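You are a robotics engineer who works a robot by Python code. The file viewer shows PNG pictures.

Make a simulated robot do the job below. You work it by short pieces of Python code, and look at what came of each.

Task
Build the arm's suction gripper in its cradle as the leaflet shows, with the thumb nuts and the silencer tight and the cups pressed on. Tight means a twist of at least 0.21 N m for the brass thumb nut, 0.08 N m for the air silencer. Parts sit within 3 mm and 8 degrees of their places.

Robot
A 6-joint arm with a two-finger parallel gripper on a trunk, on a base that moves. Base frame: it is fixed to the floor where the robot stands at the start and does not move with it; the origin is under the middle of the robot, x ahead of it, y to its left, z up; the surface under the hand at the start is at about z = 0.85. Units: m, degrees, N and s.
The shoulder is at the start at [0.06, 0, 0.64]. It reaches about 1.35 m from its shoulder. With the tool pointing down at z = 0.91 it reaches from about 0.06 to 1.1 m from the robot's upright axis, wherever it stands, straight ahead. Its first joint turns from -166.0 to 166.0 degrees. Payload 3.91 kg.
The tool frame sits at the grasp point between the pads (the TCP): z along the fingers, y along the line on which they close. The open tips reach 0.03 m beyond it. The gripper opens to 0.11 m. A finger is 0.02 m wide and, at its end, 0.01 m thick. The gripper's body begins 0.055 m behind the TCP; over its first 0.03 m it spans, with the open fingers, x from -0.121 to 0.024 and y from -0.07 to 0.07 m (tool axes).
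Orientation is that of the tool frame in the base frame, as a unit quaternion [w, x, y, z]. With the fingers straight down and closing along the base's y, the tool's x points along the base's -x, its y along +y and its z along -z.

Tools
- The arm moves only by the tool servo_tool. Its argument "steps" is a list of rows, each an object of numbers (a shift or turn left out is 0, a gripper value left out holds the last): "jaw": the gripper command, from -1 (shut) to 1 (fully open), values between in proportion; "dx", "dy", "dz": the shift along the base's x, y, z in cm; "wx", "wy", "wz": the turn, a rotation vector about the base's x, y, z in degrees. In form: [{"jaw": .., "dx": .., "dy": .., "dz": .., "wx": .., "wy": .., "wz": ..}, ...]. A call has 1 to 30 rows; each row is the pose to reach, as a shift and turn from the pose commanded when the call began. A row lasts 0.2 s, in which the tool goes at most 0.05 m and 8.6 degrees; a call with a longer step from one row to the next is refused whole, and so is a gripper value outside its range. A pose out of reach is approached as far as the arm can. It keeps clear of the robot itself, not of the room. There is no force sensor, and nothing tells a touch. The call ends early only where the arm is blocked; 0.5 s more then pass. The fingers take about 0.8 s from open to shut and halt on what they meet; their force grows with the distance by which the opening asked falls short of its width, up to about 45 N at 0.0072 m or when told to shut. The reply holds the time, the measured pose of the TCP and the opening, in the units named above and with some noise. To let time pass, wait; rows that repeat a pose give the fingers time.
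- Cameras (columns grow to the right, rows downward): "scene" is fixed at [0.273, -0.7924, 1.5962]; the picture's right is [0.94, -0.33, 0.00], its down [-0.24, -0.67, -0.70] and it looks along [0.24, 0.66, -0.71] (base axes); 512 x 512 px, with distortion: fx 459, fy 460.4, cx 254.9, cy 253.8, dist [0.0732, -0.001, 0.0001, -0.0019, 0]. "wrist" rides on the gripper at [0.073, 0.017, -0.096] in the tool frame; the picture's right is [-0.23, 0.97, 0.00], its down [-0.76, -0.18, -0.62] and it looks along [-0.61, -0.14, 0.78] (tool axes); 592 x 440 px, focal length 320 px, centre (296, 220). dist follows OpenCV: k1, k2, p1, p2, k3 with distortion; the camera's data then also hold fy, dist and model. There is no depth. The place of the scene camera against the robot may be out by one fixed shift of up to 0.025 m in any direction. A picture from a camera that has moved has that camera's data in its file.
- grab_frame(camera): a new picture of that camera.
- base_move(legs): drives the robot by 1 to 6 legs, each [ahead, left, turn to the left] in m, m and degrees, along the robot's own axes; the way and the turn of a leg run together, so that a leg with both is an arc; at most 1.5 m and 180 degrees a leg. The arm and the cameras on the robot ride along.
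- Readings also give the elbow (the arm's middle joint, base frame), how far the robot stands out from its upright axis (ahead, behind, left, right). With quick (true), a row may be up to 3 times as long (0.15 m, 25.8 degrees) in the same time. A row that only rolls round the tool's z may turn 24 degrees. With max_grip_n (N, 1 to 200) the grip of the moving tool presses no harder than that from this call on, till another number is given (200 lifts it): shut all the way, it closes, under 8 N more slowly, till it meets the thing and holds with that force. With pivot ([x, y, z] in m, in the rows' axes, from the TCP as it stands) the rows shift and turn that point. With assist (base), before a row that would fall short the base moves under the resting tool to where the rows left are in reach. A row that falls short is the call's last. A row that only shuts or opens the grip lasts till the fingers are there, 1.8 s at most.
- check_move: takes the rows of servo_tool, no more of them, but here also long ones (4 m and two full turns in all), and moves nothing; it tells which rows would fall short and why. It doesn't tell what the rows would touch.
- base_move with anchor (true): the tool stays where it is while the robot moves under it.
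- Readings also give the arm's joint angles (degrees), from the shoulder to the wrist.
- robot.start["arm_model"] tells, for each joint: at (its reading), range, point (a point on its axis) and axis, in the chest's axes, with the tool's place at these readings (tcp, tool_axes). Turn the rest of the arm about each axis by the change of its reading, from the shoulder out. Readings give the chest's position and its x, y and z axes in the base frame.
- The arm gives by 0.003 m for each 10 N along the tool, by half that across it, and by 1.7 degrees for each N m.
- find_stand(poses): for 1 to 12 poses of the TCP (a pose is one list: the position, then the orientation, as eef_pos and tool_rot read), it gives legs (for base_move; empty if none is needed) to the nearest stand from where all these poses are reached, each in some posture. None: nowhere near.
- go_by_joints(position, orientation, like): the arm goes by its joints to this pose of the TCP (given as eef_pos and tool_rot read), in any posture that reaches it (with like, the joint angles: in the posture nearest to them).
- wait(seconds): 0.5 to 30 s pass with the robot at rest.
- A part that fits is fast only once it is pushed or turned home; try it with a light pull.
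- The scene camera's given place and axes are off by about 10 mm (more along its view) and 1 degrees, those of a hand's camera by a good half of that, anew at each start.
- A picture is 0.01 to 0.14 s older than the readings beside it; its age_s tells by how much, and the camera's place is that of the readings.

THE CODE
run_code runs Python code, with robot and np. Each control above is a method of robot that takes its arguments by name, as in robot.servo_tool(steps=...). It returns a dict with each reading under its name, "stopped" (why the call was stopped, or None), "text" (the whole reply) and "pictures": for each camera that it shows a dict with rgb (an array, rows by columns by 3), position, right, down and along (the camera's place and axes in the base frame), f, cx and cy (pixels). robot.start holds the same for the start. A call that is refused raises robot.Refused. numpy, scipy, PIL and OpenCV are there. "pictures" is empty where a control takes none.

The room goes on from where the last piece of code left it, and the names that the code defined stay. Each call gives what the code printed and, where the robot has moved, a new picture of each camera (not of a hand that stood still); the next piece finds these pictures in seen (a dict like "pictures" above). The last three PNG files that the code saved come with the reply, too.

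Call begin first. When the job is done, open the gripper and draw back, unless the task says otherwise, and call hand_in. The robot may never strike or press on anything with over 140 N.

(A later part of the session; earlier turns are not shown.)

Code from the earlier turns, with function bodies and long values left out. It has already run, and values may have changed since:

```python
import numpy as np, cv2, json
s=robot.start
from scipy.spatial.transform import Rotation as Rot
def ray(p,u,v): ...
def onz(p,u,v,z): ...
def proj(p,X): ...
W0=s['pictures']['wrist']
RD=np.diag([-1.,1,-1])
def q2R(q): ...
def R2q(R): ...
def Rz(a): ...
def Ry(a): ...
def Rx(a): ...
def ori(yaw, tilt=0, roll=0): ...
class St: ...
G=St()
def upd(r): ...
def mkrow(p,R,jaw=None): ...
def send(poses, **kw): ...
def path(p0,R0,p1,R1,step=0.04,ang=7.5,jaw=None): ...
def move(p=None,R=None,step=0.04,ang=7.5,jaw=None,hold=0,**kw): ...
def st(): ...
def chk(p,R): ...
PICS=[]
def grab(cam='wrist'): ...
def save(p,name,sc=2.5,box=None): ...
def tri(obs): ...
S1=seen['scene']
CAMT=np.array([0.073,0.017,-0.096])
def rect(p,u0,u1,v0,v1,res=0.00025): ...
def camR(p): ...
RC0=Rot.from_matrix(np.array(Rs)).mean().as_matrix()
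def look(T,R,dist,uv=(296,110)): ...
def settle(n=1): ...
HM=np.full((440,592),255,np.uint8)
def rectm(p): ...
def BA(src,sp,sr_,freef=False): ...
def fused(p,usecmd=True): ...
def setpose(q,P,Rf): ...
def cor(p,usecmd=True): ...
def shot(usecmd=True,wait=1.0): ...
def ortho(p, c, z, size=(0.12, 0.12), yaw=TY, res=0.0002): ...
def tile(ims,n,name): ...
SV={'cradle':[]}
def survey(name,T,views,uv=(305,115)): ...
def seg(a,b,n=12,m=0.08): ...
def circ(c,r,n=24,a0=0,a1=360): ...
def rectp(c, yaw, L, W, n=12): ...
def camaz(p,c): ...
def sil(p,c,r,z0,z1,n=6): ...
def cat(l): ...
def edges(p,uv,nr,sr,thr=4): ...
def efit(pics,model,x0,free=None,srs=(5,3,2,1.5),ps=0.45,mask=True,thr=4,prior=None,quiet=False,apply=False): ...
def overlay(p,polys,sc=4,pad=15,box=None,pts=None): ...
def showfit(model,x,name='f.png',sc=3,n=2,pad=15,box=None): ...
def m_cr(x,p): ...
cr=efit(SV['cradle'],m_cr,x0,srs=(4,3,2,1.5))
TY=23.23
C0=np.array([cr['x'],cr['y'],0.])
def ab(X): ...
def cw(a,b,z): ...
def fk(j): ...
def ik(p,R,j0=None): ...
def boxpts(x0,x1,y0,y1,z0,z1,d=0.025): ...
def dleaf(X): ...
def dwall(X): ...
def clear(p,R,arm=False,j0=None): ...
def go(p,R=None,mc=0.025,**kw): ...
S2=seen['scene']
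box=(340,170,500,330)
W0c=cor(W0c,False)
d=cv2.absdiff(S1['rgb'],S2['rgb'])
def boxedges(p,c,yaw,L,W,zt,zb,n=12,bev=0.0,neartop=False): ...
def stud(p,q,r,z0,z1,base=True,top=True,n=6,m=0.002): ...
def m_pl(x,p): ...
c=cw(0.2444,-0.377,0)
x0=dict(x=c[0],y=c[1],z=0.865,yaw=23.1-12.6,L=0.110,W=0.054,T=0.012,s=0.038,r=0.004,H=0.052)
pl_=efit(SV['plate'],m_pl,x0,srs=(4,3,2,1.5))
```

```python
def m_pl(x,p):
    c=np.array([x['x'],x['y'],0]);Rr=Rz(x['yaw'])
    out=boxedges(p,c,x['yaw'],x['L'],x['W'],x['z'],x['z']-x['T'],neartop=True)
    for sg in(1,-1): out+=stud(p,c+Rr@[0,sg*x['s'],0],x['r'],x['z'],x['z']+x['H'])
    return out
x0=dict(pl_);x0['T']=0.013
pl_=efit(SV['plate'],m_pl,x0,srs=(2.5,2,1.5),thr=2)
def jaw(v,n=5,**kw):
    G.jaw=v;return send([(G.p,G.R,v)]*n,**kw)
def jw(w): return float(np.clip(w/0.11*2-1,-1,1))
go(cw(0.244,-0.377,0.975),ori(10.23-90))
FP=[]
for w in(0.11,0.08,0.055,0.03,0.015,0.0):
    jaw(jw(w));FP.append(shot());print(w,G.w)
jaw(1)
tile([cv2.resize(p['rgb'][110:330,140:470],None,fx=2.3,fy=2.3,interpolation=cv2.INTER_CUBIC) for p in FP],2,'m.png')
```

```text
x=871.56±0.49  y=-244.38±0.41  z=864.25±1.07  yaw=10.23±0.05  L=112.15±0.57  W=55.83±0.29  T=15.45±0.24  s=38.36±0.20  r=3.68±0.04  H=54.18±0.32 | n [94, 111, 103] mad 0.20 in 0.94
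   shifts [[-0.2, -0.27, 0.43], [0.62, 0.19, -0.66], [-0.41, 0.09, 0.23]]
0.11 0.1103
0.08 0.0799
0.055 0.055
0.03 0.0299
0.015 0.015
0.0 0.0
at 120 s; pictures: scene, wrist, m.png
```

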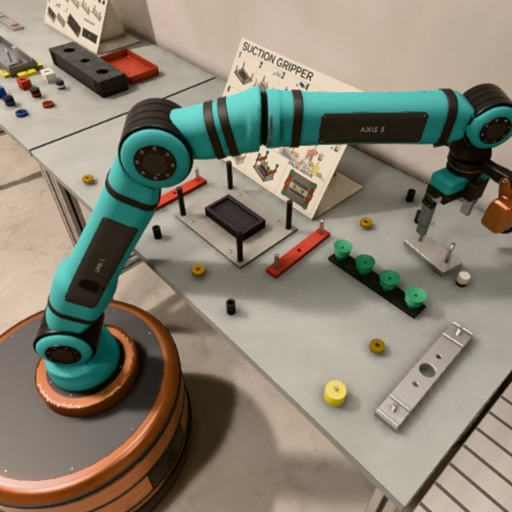

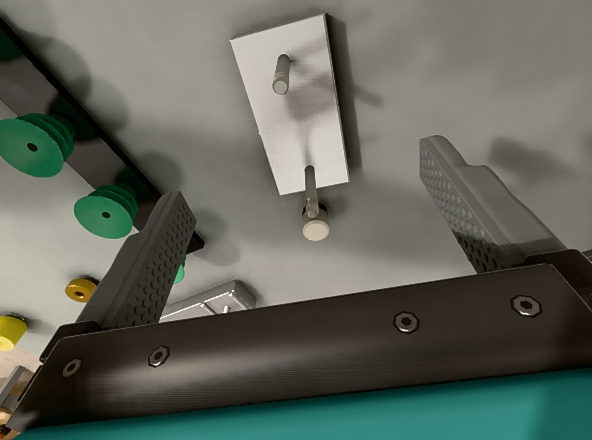

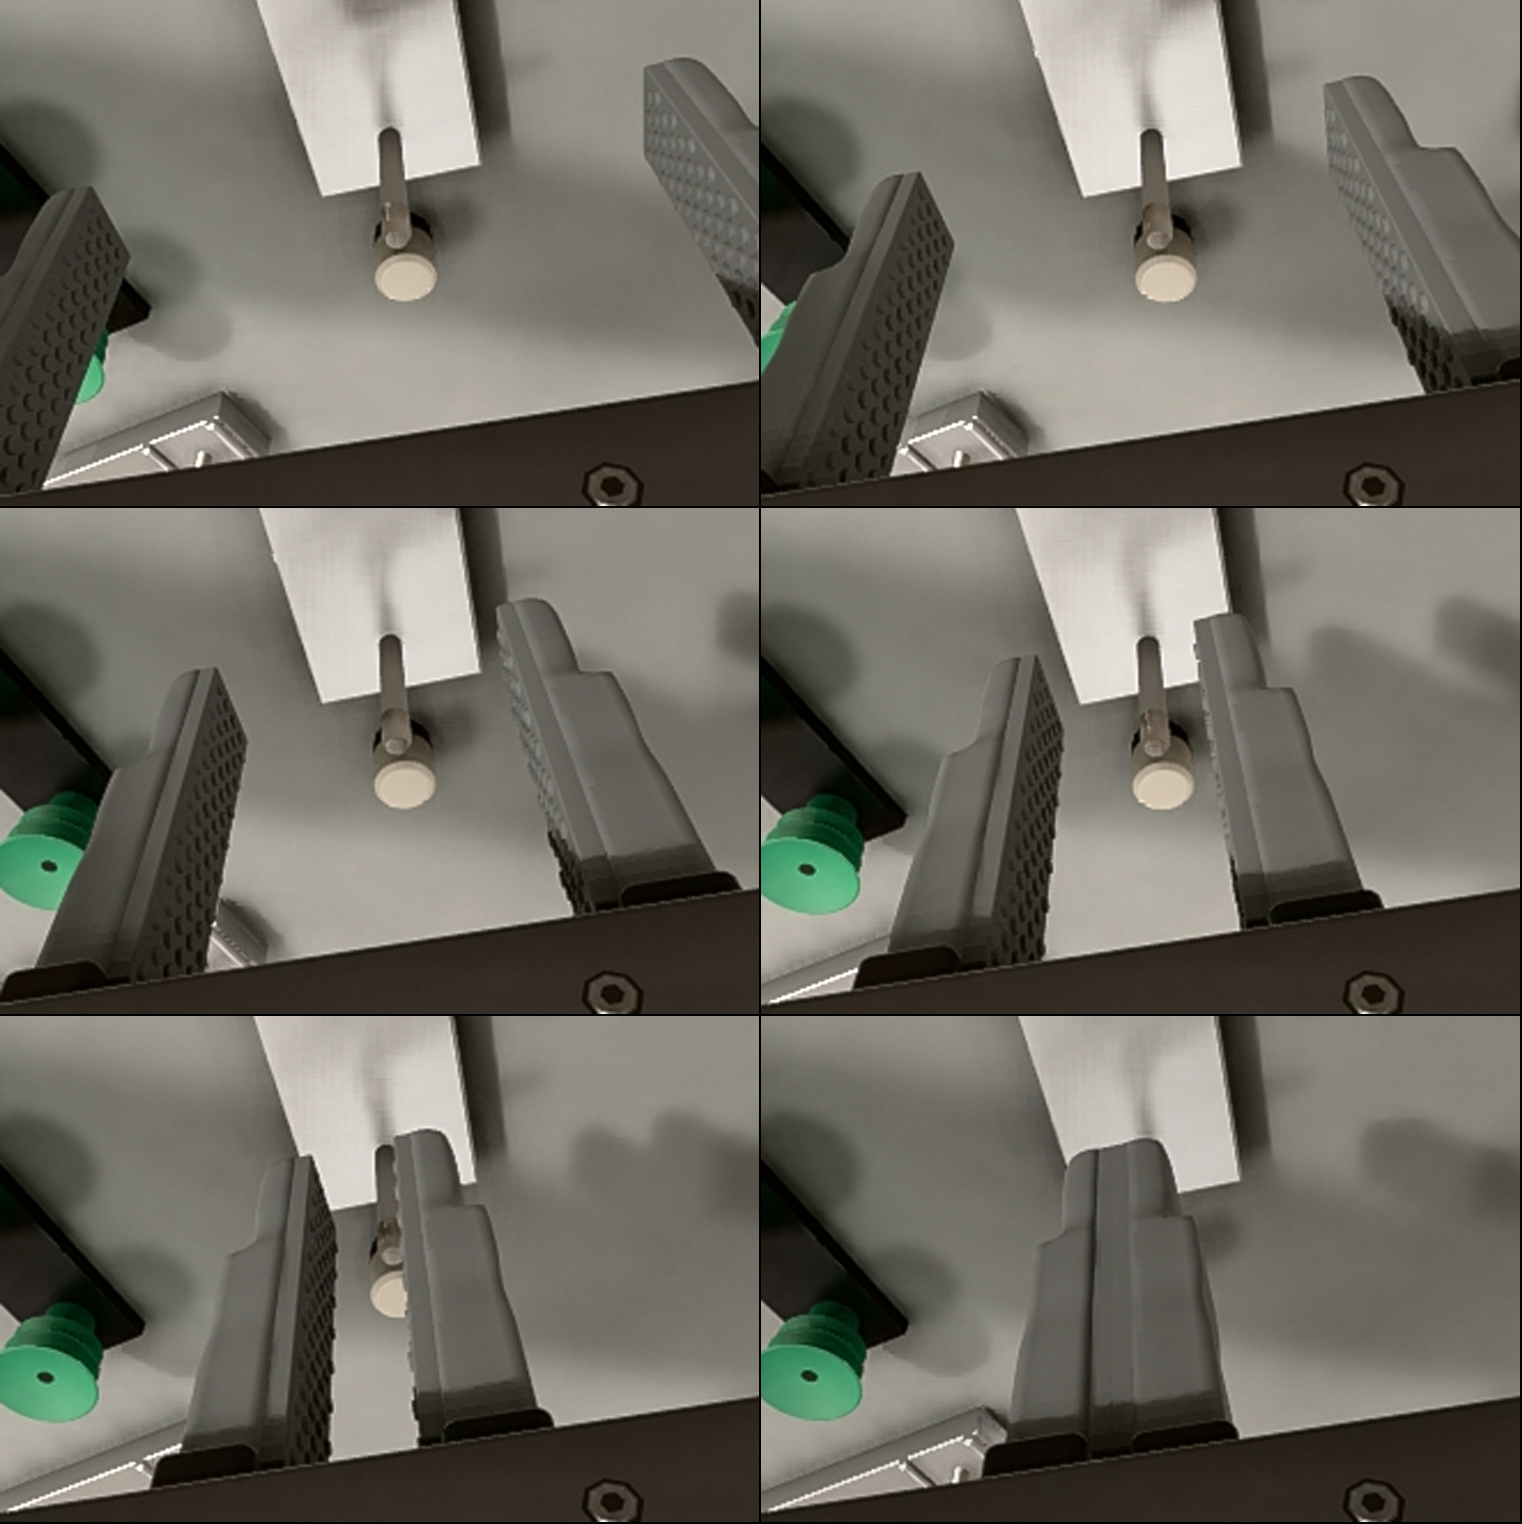

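```python
def toolcam(p):
    q=dict(p);return setpose(q,np.zeros(3),np.eye(3))
def m_f(x,p):
    out=[]
    for sg in(1,-1):
        y=x['y']+sg*(p['w']/2+x['g'])
        if p['w']>0.05 or sg<0:
            out.append(seg([x['x']-x['hw'],y,x['z']],[x['x']+x['hw'],y,x['z']],8,0.15))
            out.append(seg([x['x']-x['hw'],y,x['z']],[x['x']-x['hw'],y,x['z']-0.02],6,0.1))
        out.append(seg([x['x']+x['hw'],y,x['z']],[x['x']+x['hw'],y+sg*0.004,x['z']],3,0.3))
    return out
ff=efit([toolcam(p) for p in FP[:4]],m_f,dict(x=0,y=0,z=0.03,hw=0.01,g=0.0003),ps=0,mask=False,srs=(4,2,1.5),thr=2,prior={'g':0.0005})
showfit(m_f,ff,sc=3,n=2)
for p in FP[:5]:
    p['mask']=np.zeros_like(HM);p['mask'][:122]=255
    efit([p],m_pl,pl_,free=[],ps=3,srs=(4,2,1.5),quiet=True)
    Pv=p['P']+G.D[0];print('vis-cmd',((Pv-p['cp'])*1e3).round(2),'fused-cmd',((p['P']-p['cp'])*1e3).round(2),'tcp',((p['tcp']-p['cp'])*1e3).round(2),Rot.from_matrix(p['Rf']@p['cR'].T).as_rotvec(degrees=True).round(2))
```

```text
x=0.21±0.14  y=-0.09±0.03  z=29.26±0.24  hw=9.77±0.05  g=0.90±0.07 | n [33, 34, 34, 20] mad 0.14 in 0.94
vis-cmd [-0.18  0.5  -0.75] fused-cmd [-0.82  0.53  0.84] tcp [-0.45  0.42  0.8 ] [ 0.13  0.04 -0.39]
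vis-cmd [-0.54  0.54 -0.86] fused-cmd [-0.85  0.19  0.48] tcp [-0.85  0.42  0.5 ] [0.2  0.11 0.18]
vis-cmd [-0.38 -0.1  -0.53] fused-cmd [-1.11  0.4   1.17] tcp [-0.85 -0.28  2.7 ] [0.23 0.2  0.11]
vis-cmd [-0.14  0.25 -1.09] fused-cmd [-0.41  0.74  0.61] tcp [0.65 0.12 0.3 ] [ 0.11 -0.24  0.2 ]
vis-cmd [ 0.26  0.59 -0.53] fused-cmd [0.41 0.4  0.92] tcp [1.15 0.42 0.7 ] [ 0.15 -0.2   0.18]
at 120 s; pictures: f.png
```

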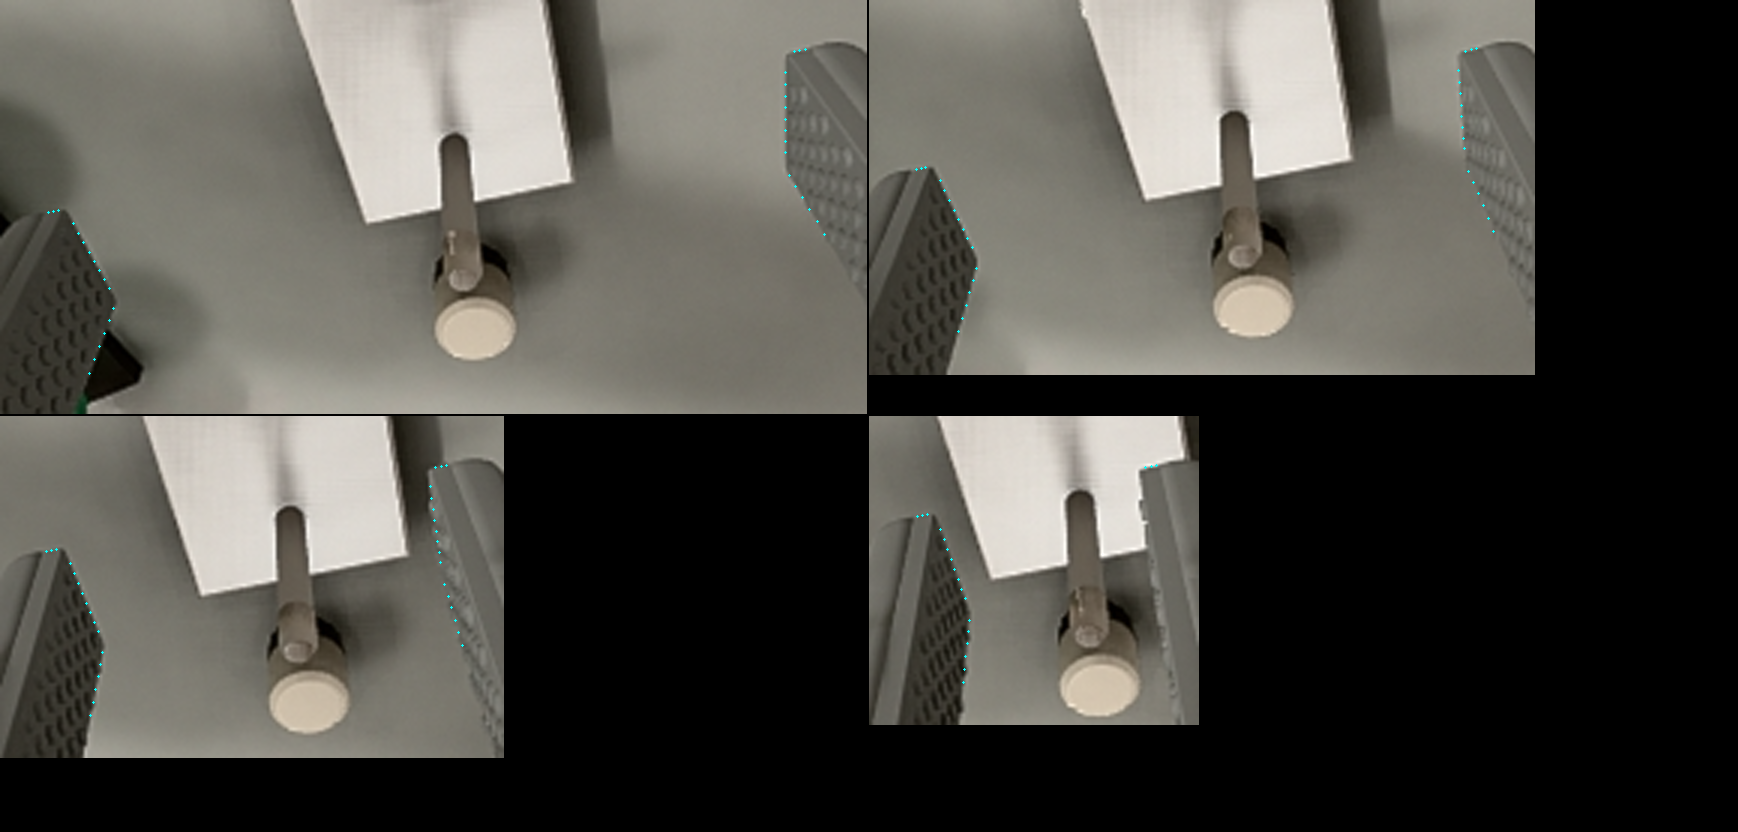

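```python
ZT=0.850;TIP=0.0295
def fused(p,usecmd=True):
    Rt=camR(p)@RC0.T
    Rf=Rot.from_matrix(np.array([Rt,p['R']])).mean([0.75,0.25]).as_matrix()
    M=(p['position']-Rt@CAMT+p['tcp'])/2
    if not usecmd: return M,Rf
    K=p['cp']+p.get('off',G.off);return K+0.35*(M-K),Rf
def shot(usecmd=True,wait=0.8,learn=0.2):
    if wait: upd(robot.wait(seconds=wait))
    p=grab(); M,_=fused(p,False);p['dev']=M-p['cp']-G.off
    if usecmd and np.abs(p['dev']).max()<0.003: G.off=G.off+learn*p['dev']
    p['off']=G.off.copy()
    return cor(p,usecmd)
def to(P,R=None,**kw): return go(np.array(P)-G.off,R,**kw)
def fmask(w):
    M=np.full((440,592),255,np.uint8);cv2.fillPoly(M,[np.array([[0,440],[0,345],[592,250],[592,440]])],0)
    q=toolcam(PICS[-1])
    for sg in(1,-1):
        X=np.array([[x,sg*(w/2+y),z] for x in(-.0112,.0112) for y,z in((-0.0004,0.031),(0.011,0.031),(0.02,0.0),(0.022,-0.05),(-0.0004,-0.05))])
        cv2.fillConvexPoly(M,cv2.convexHull(np.round(proj(q,X)).astype(np.int32)),0)
    return M
_shot=shot
def shot(*a,**k):
    p=_shot(*a,**k);p['mask']=fmask(p['w']);return p
G.off=np.array([-0.0005,0.0005,0.0009])
jaw(jw(0.08))
R=ori(pl_['yaw']-90)
to([pl_['x'],pl_['y'],0.93],R);p1=shot()
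to([pl_['x'],pl_['y'],0.91],R);p2=shot()
a=efit([p1,p2]+SV['plate'],m_pl,pl_,srs=(3,2,1.5),thr=2)
b=efit([p1,p2],m_pl,a,free=['x','y','z','yaw'],srs=(3,2,1.5),thr=2)
showfit(m_pl,b,sc=2.5);print(G.off)
```

```text
x=871.33±0.25  y=-244.06±0.30  z=865.02±0.63  yaw=10.17±0.03  L=111.70±0.36  W=55.82±0.19  T=15.68±0.21  s=38.24±0.13  r=3.66±0.03  H=54.08±0.21 | n [102, 96, 94, 110, 103] mad 0.21 in 0.91
   shifts [[-0.23, -0.0, -0.3], [0.34, -0.36, -0.11], [-0.2, 0.04, 0.62], [0.63, 0.27, -0.53], [-0.54, 0.06, 0.31]]
x=871.27±0.32  y=-243.85±0.32  z=865.27±0.33  yaw=10.13±0.04 | n [102, 96] mad 0.24 in 0.86
   shifts [[-0.28, 0.18, -0.1], [0.28, -0.18, 0.1]]
[-0.0007  0.0004  0.0012]
at 124 s; pictures: scene, wrist, f.png
```

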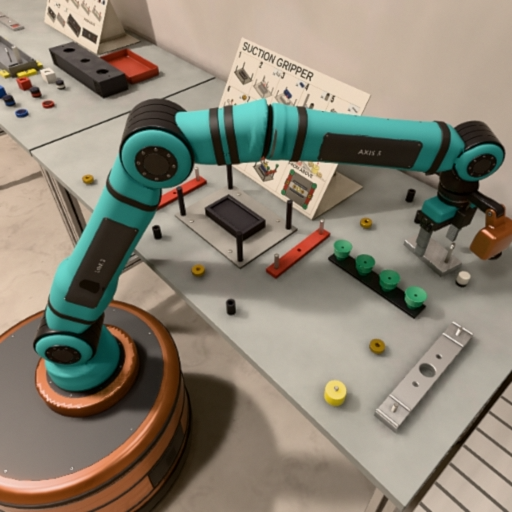

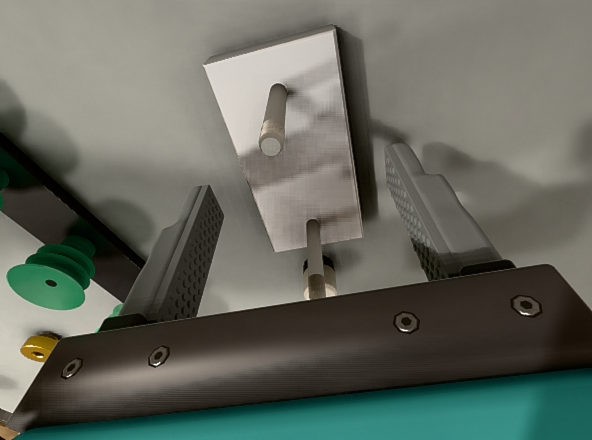

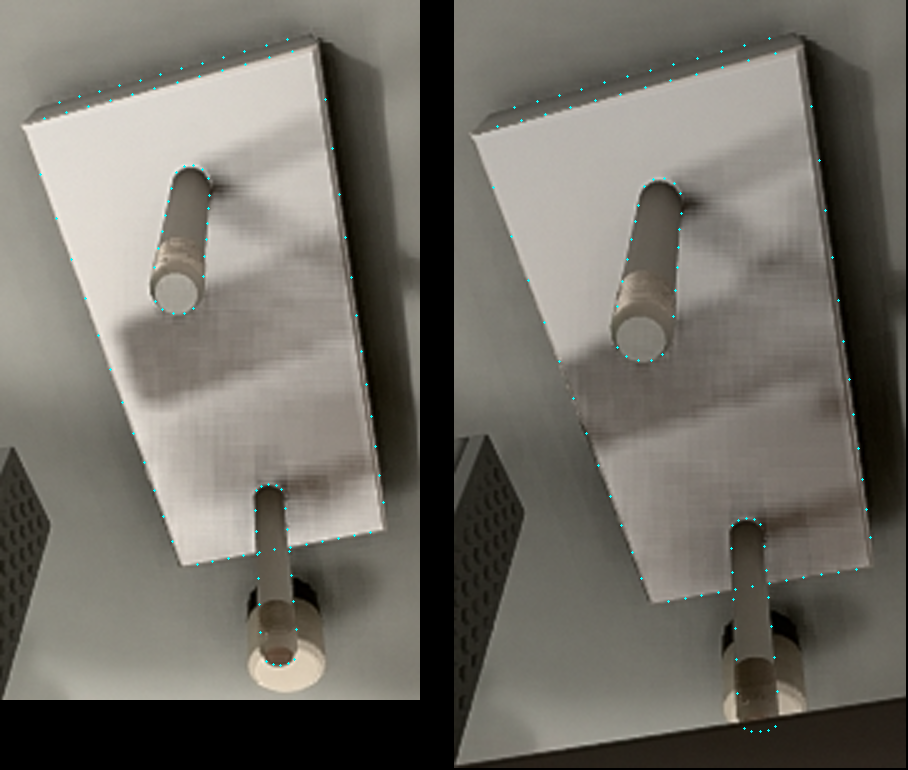

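```python
pl_=b
def grip(n=30,rows=2):
    G.jaw=-1;r=send([(G.p,G.R,-1)]*rows,max_grip_n=n);upd(robot.wait(seconds=0.6));return G.w
R=ori(pl_['yaw']-90)
to([pl_['x'],pl_['y'],0.8877],R,step=0.01,jaw=jw(0.068))
print(grip(30));st()
to([pl_['x'],pl_['y'],0.93],R,step=0.012);p=shot();st()
def flipcam(p):
    # camera in a frame that rides with the tool: origin TCP, z up, x = forward (-tool x), y = tool y
    q=dict(p);return setpose(q,np.zeros(3),RD)
x0=dict(pl_);x0.update(x=0,y=0,z=0.8652-0.8877,yaw=90)
h=efit([flipcam(p)],m_pl,x0,free=['x','y','z','yaw'],ps=0,srs=(3,2,1.5),thr=2);showfit(m_pl,h,sc=3)
```

```text
0.0556
t 127.1 pos [ 0.8714 -0.2434  0.8874] err mm [-0.6  0.9  0.9] rot err [ 0.09 -0.07 -0.15] w 0.0556 j [16.7, 25.3, 0.0, 75.6, 0.2, 78.7, 63.3]
t 129.3 pos [ 0.8711 -0.2436  0.9313] err mm [-0.9  0.7  2.5] rot err [ 0.25 -0.06 -0.15] w 0.0556 j [16.8, 25.0, 0.0, 71.6, 0.2, 83.1, 63.2]
x=0.74±0.05  y=0.13±0.05  z=-22.47±0.13  yaw=90.09±0.07 | n [83] mad 0.38 in 0.71
at 129 s; pictures: scene, wrist, f.png
```

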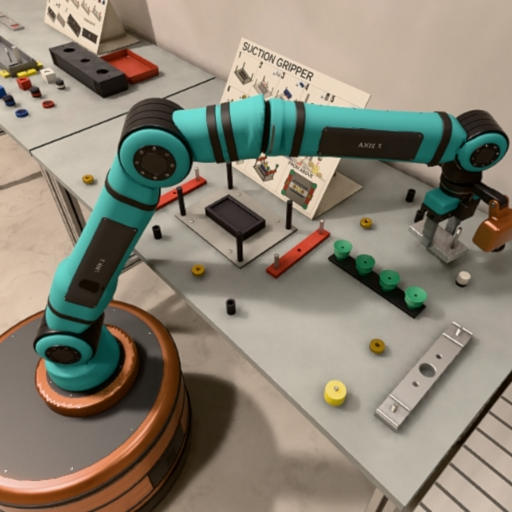

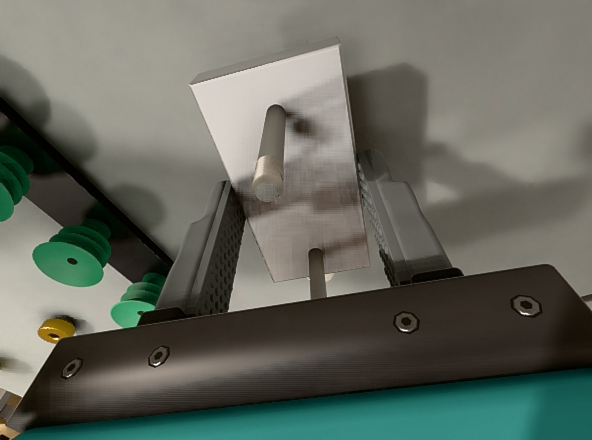

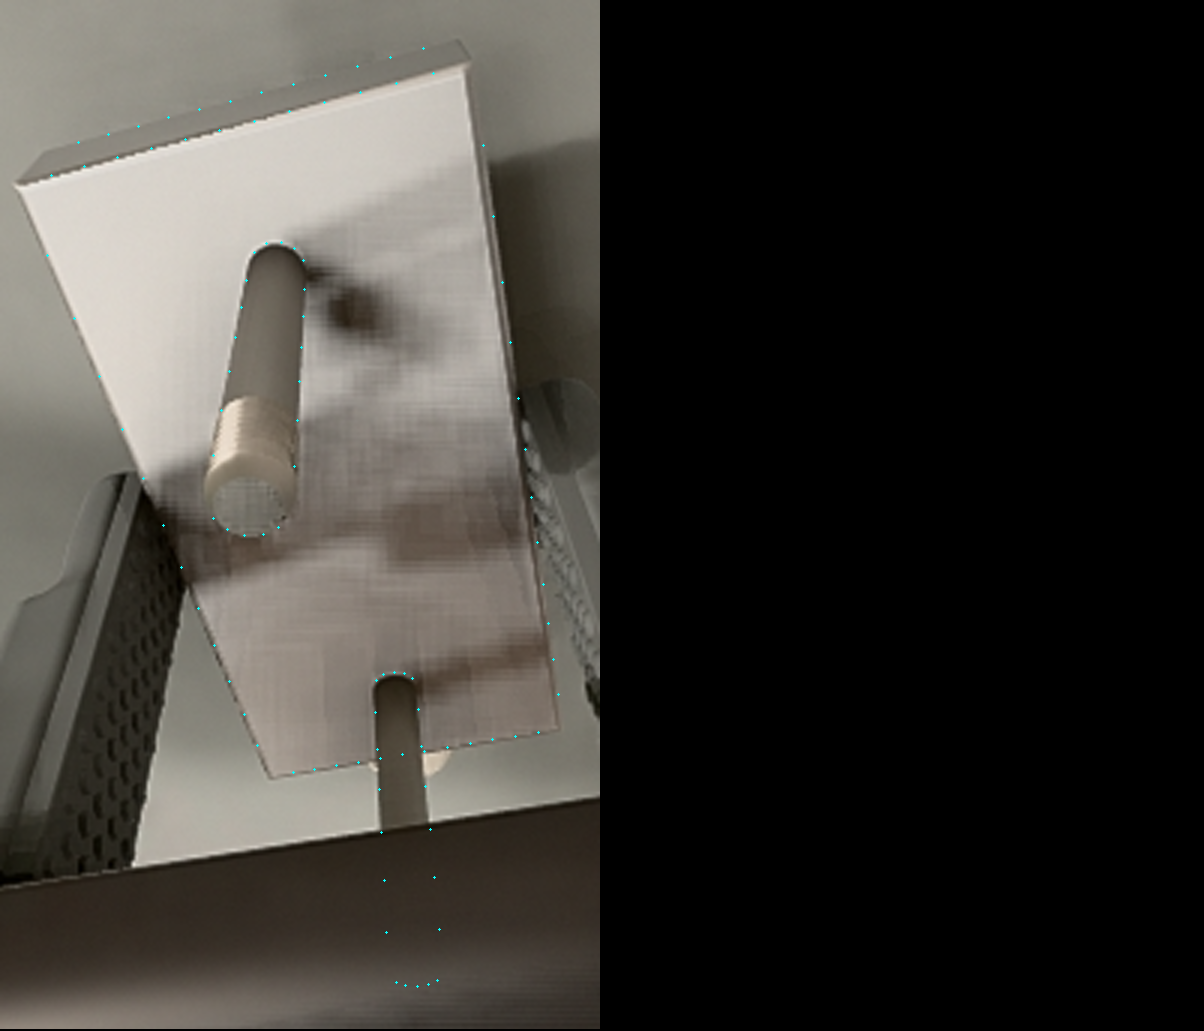

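```python
to([pl_['x'],pl_['y'],1.01],R,step=0.025)
R=ori(TY-90)
to(cw(0.02,-0.33,1.01),R,step=0.03);to(cw(0,0,1.01),R,step=0.03)
to(cw(0,0,0.95),R,step=0.02);p1=shot()
to(cw(0,0,0.925),R,step=0.015);p2=shot()
def addmask(p,X,grow=3):
    M=np.zeros((440,592),np.uint8);cv2.fillConvexPoly(M,cv2.convexHull(np.round(proj(flipcam(p),X)).astype(np.int32)),255)
    p['mask']=p['mask']&~cv2.dilate(M,np.ones((2*grow+1,2*grow+1),np.uint8))
for p in(p1,p2): addmask(p,boxpts(-.056,.057,-.028,.028,-.037,-.022,1))
c2=efit([p1,p2],m_cr,cr,free=['x','y','z','yaw'],srs=(4,2,1.5));showfit(m_cr,c2,sc=2)
h=efit([flipcam(p2)|{'mask':fmask(G.w)}],m_pl,h,free=['x','y','z','yaw'],ps=0,srs=(3,2,1.5),thr=2);print(G.off)
```

```text
x=498.74±0.32  y=5.99±0.34  z=882.18±0.30  yaw=23.50±0.09 | n [19, 18] mad 0.14 in 0.89
   shifts [[-0.29, 0.22, 0.53], [0.29, -0.22, 0.01]]
x=0.48±0.04  y=0.12±0.04  z=-21.61±0.12  yaw=90.04±0.06 | n [84] mad 0.30 in 0.85
[-0.0008  0.0008  0.0015]
at 140 s; pictures: scene, wrist, f.png
```

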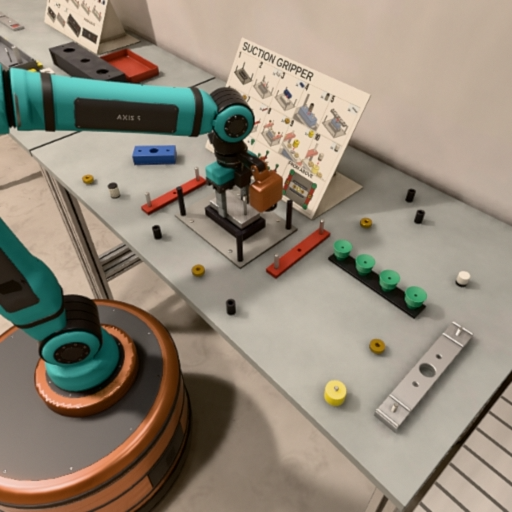

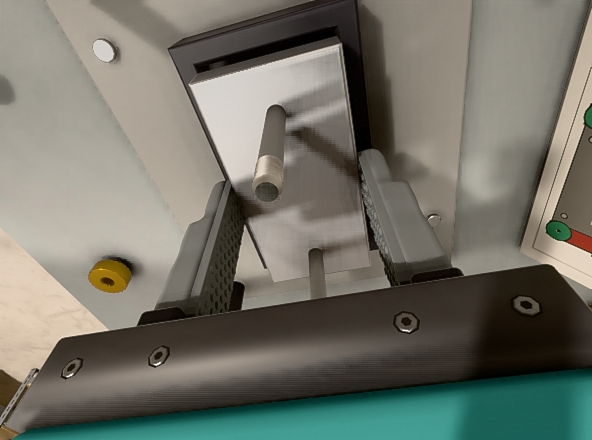

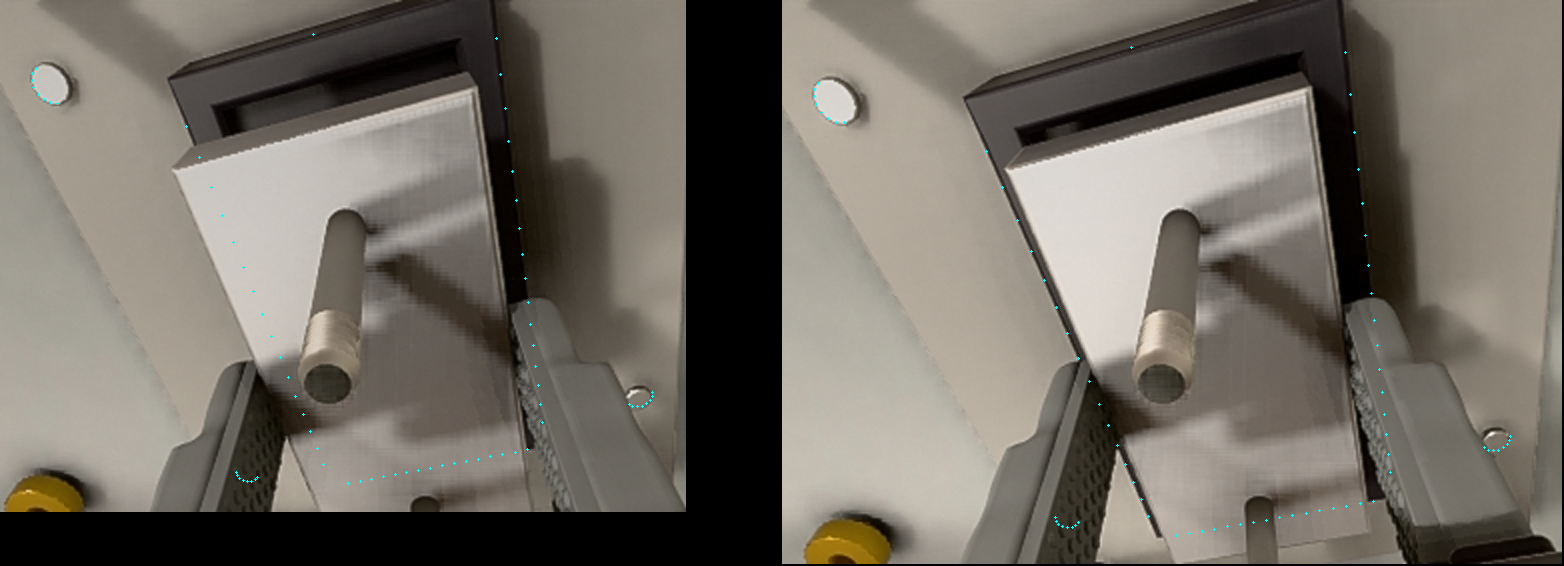

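```python
R=ori(23.3-90)
to(cw(-0.0001,0.0005,0.919),R,step=0.003)
to(cw(-0.0001,0.0005,0.9125),R,step=0.0015);p=shot(learn=0);st();print(p['dev']*1e3)
h2=efit([flipcam(p)],m_pl,h,free=['x','y','z','yaw'],ps=0,srs=(3,2,1.5),thr=2)
save(p,'w.png',3,(130,0,470,320))
```

```text
t 143.1 pos [0.4972 0.0067 0.9135] err mm [-1.8  1.1  2.5] rot err [ 0.1  -0.06 -0.04] w 0.0556 j [-0.8, -14.4, 0.0, 120.3, 0.1, 73.9, 67.6]
[-0.3036 -0.2984  1.0313]
x=0.53±0.04  y=0.12±0.04  z=-21.87±0.12  yaw=90.04±0.06 | n [84] mad 0.32 in 0.92
at 143 s; pictures: scene, wrist, w.png
```

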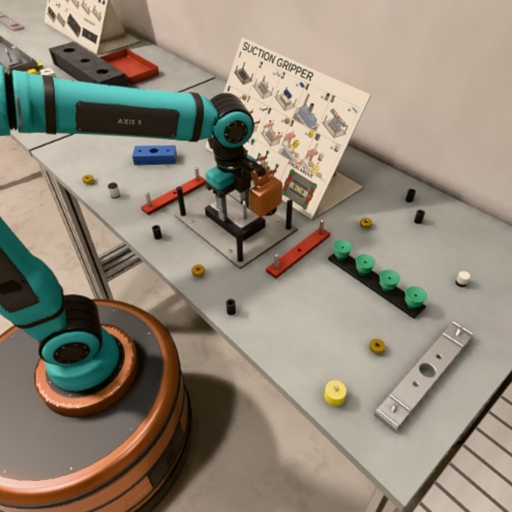

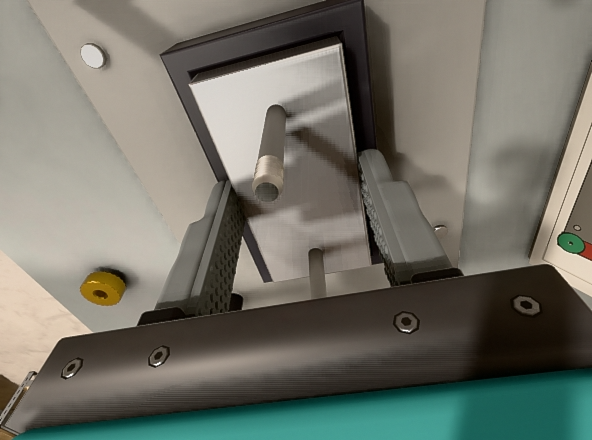

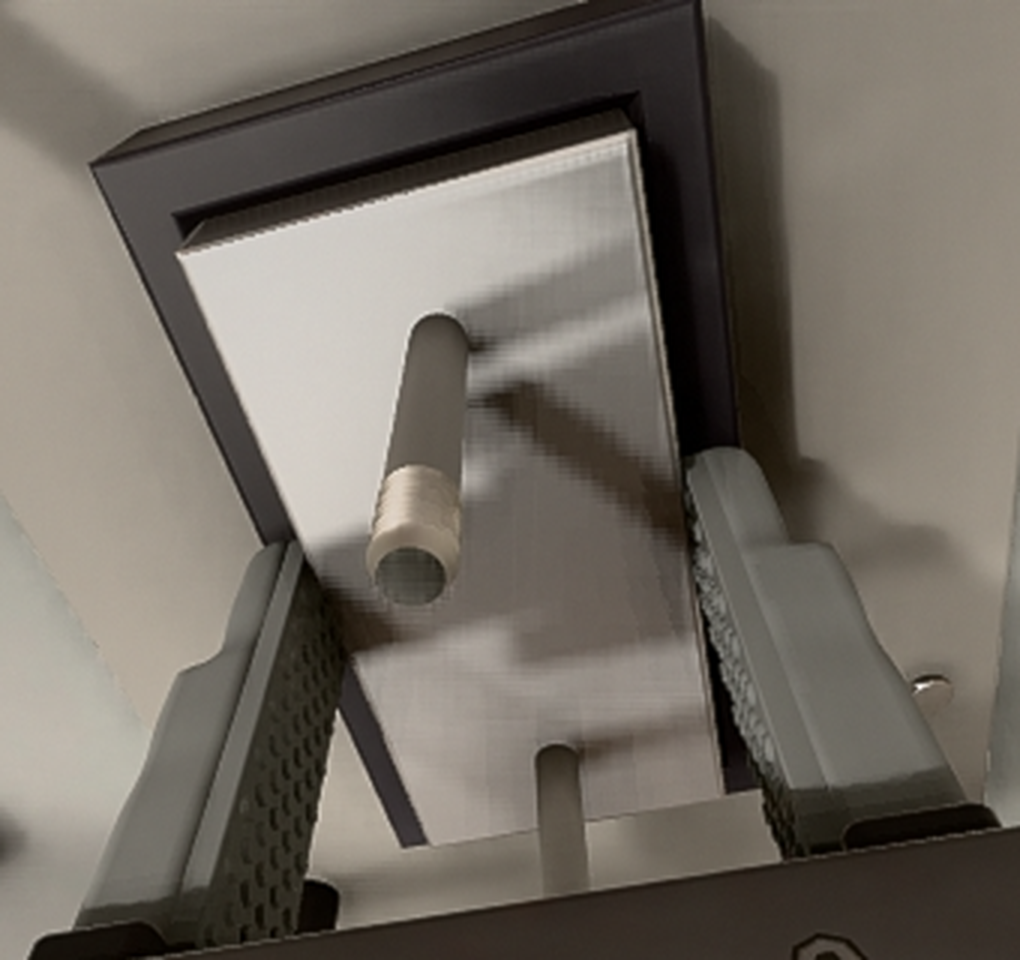

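```python
jaw(jw(0.072),3)
to(cw(0,0,0.94),step=0.012);p1=shot()
to(cw(0,0,0.99),step=0.02);p2=shot()
jaw(1,2)
to(cw(0,0,0.99),ori(23));p3=shot()
x0=dict(pl_);x0.update(x=C0[0],y=C0[1],z=0.8895,yaw=TY,T=0.007)
def m_pl2(x,p):
    c=np.array([x['x'],x['y'],x['z']]);Rr=Rz(x['yaw'])
    out=rectp(c,x['yaw'],x['L'],x['W'])
    for sg in(1,-1): out+=stud(p,c+Rr@[0,sg*x['s'],0],x['r'],x['z'],x['z']+x['H'])
    return out
x0.pop('T')
def both(m1,m2):
    def m(x,p): return m1({k[:-1]:v for k,v in x.items() if k[-1]=='1'},p)+m2({k[:-1]:v for k,v in x.items() if k[-1]=='2'},p)
    return m
def join(a,b): return {**{k+'1':v for k,v in a.items()},**{k+'2':v for k,v in b.items()}}
def part(x,i): return {k[:-1]:v for k,v in x.items() if k[-1]==str(i)}
j=efit([p1,p2,p3],both(m_cr,m_pl2),join(cr,x0),free=['x1','y1','z1','yaw1','x2','y2','z2','yaw2','H2'],srs=(4,2,1.5),thr=3)
showfit(both(m_cr,m_pl2),j,sc=2)
```

```text
x1=498.33±0.26  y1=6.63±0.26  z1=881.85±0.19  yaw1=23.42±0.04  x2=498.32±0.26  y2=6.19±0.26  z2=891.73±0.20  yaw2=23.23±0.04  H2=53.58±0.15 | n [141, 146, 165] mad 0.26 in 0.88
   shifts [[-0.05, 0.12, -0.14], [-0.26, -0.44, 0.3], [0.3, 0.32, 0.57]]
at 153 s; pictures: scene, wrist, f.png
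```

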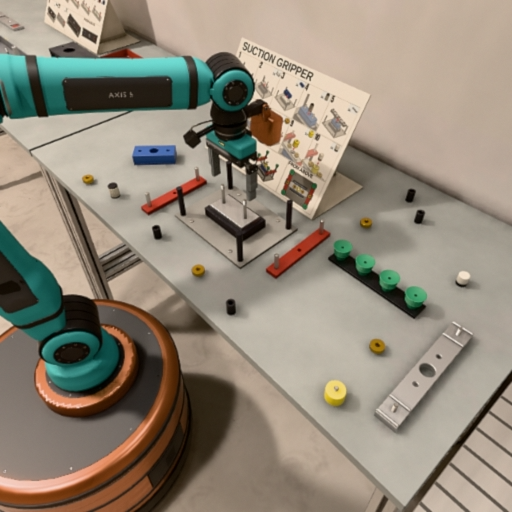

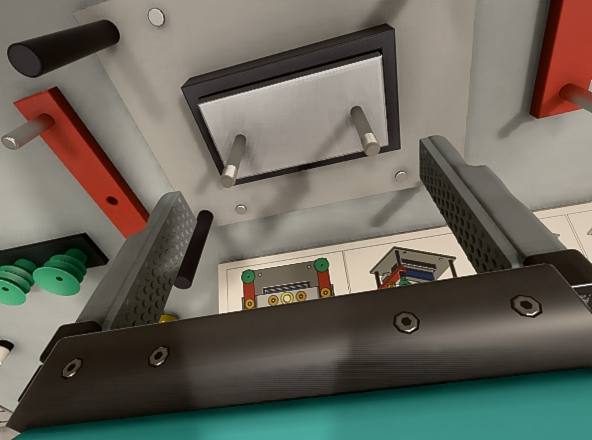

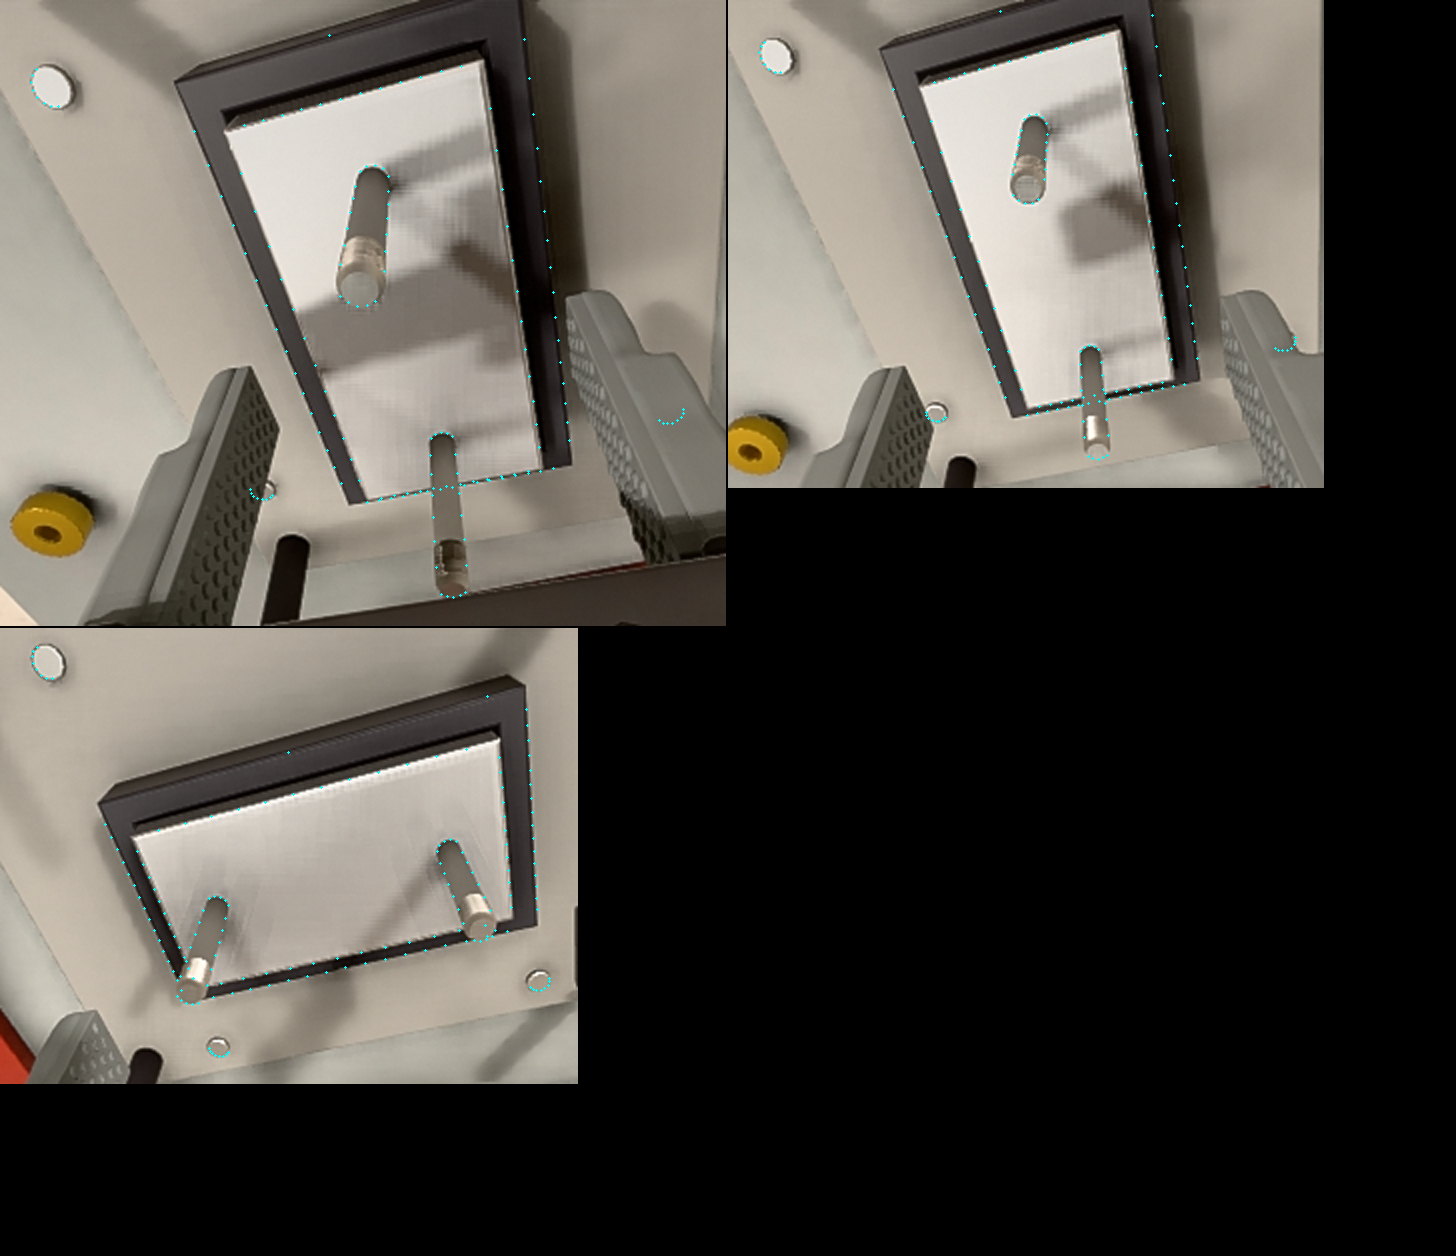

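```python
PLZ=j['z2'];STUDZ=j['z2']+j['H2']
efit(SV['cradle'],m_cr,cr,free=[],quiet=True,srs=(2,1.5));cf=G.fit
def m_fl(x,p):
    c=np.array([cr['x'],cr['y'],x['z']]);out=[]
    for P,T in rectp(c,TY,x['L'],x['W'],14):
        m=P.mean(0);nn=m-c;nn/=np.linalg.norm(nn)
        if (p['position']-m)@nn<-0.03: out.append((P,T))
    return out
fl=efit(cf,m_fl,dict(z=0.876,L=0.1126,W=0.0566),ps=0,srs=(2,1.5),thr=1.5);showfit(m_fl,fl,sc=3)
go(cw(0,0.05,1.03));go(cw(0,0.3,1.03))
survey('blue',cw(0.008,0.345,0.875),((23,0.21),(75,0.21),(120,0.21)))
tile([cv2.resize(p['rgb'][:330],None,fx=1.35,fy=1.35,interpolation=cv2.INTER_CUBIC) for p in SV['blue']],2,'m.png')
tile([ortho(p,cw(0.008,0.345,0),0.877,(0.16,0.14),res=0.0003) for p in SV['blue']],3,'o.png')
```

```text
z=875.46±0.18  L=112.75±0.14  W=56.44±0.20 | n [42, 42, 20, 28] mad 0.11 in 0.88
at 163 s; pictures: scene, wrist, f.png, m.png, o.png
```

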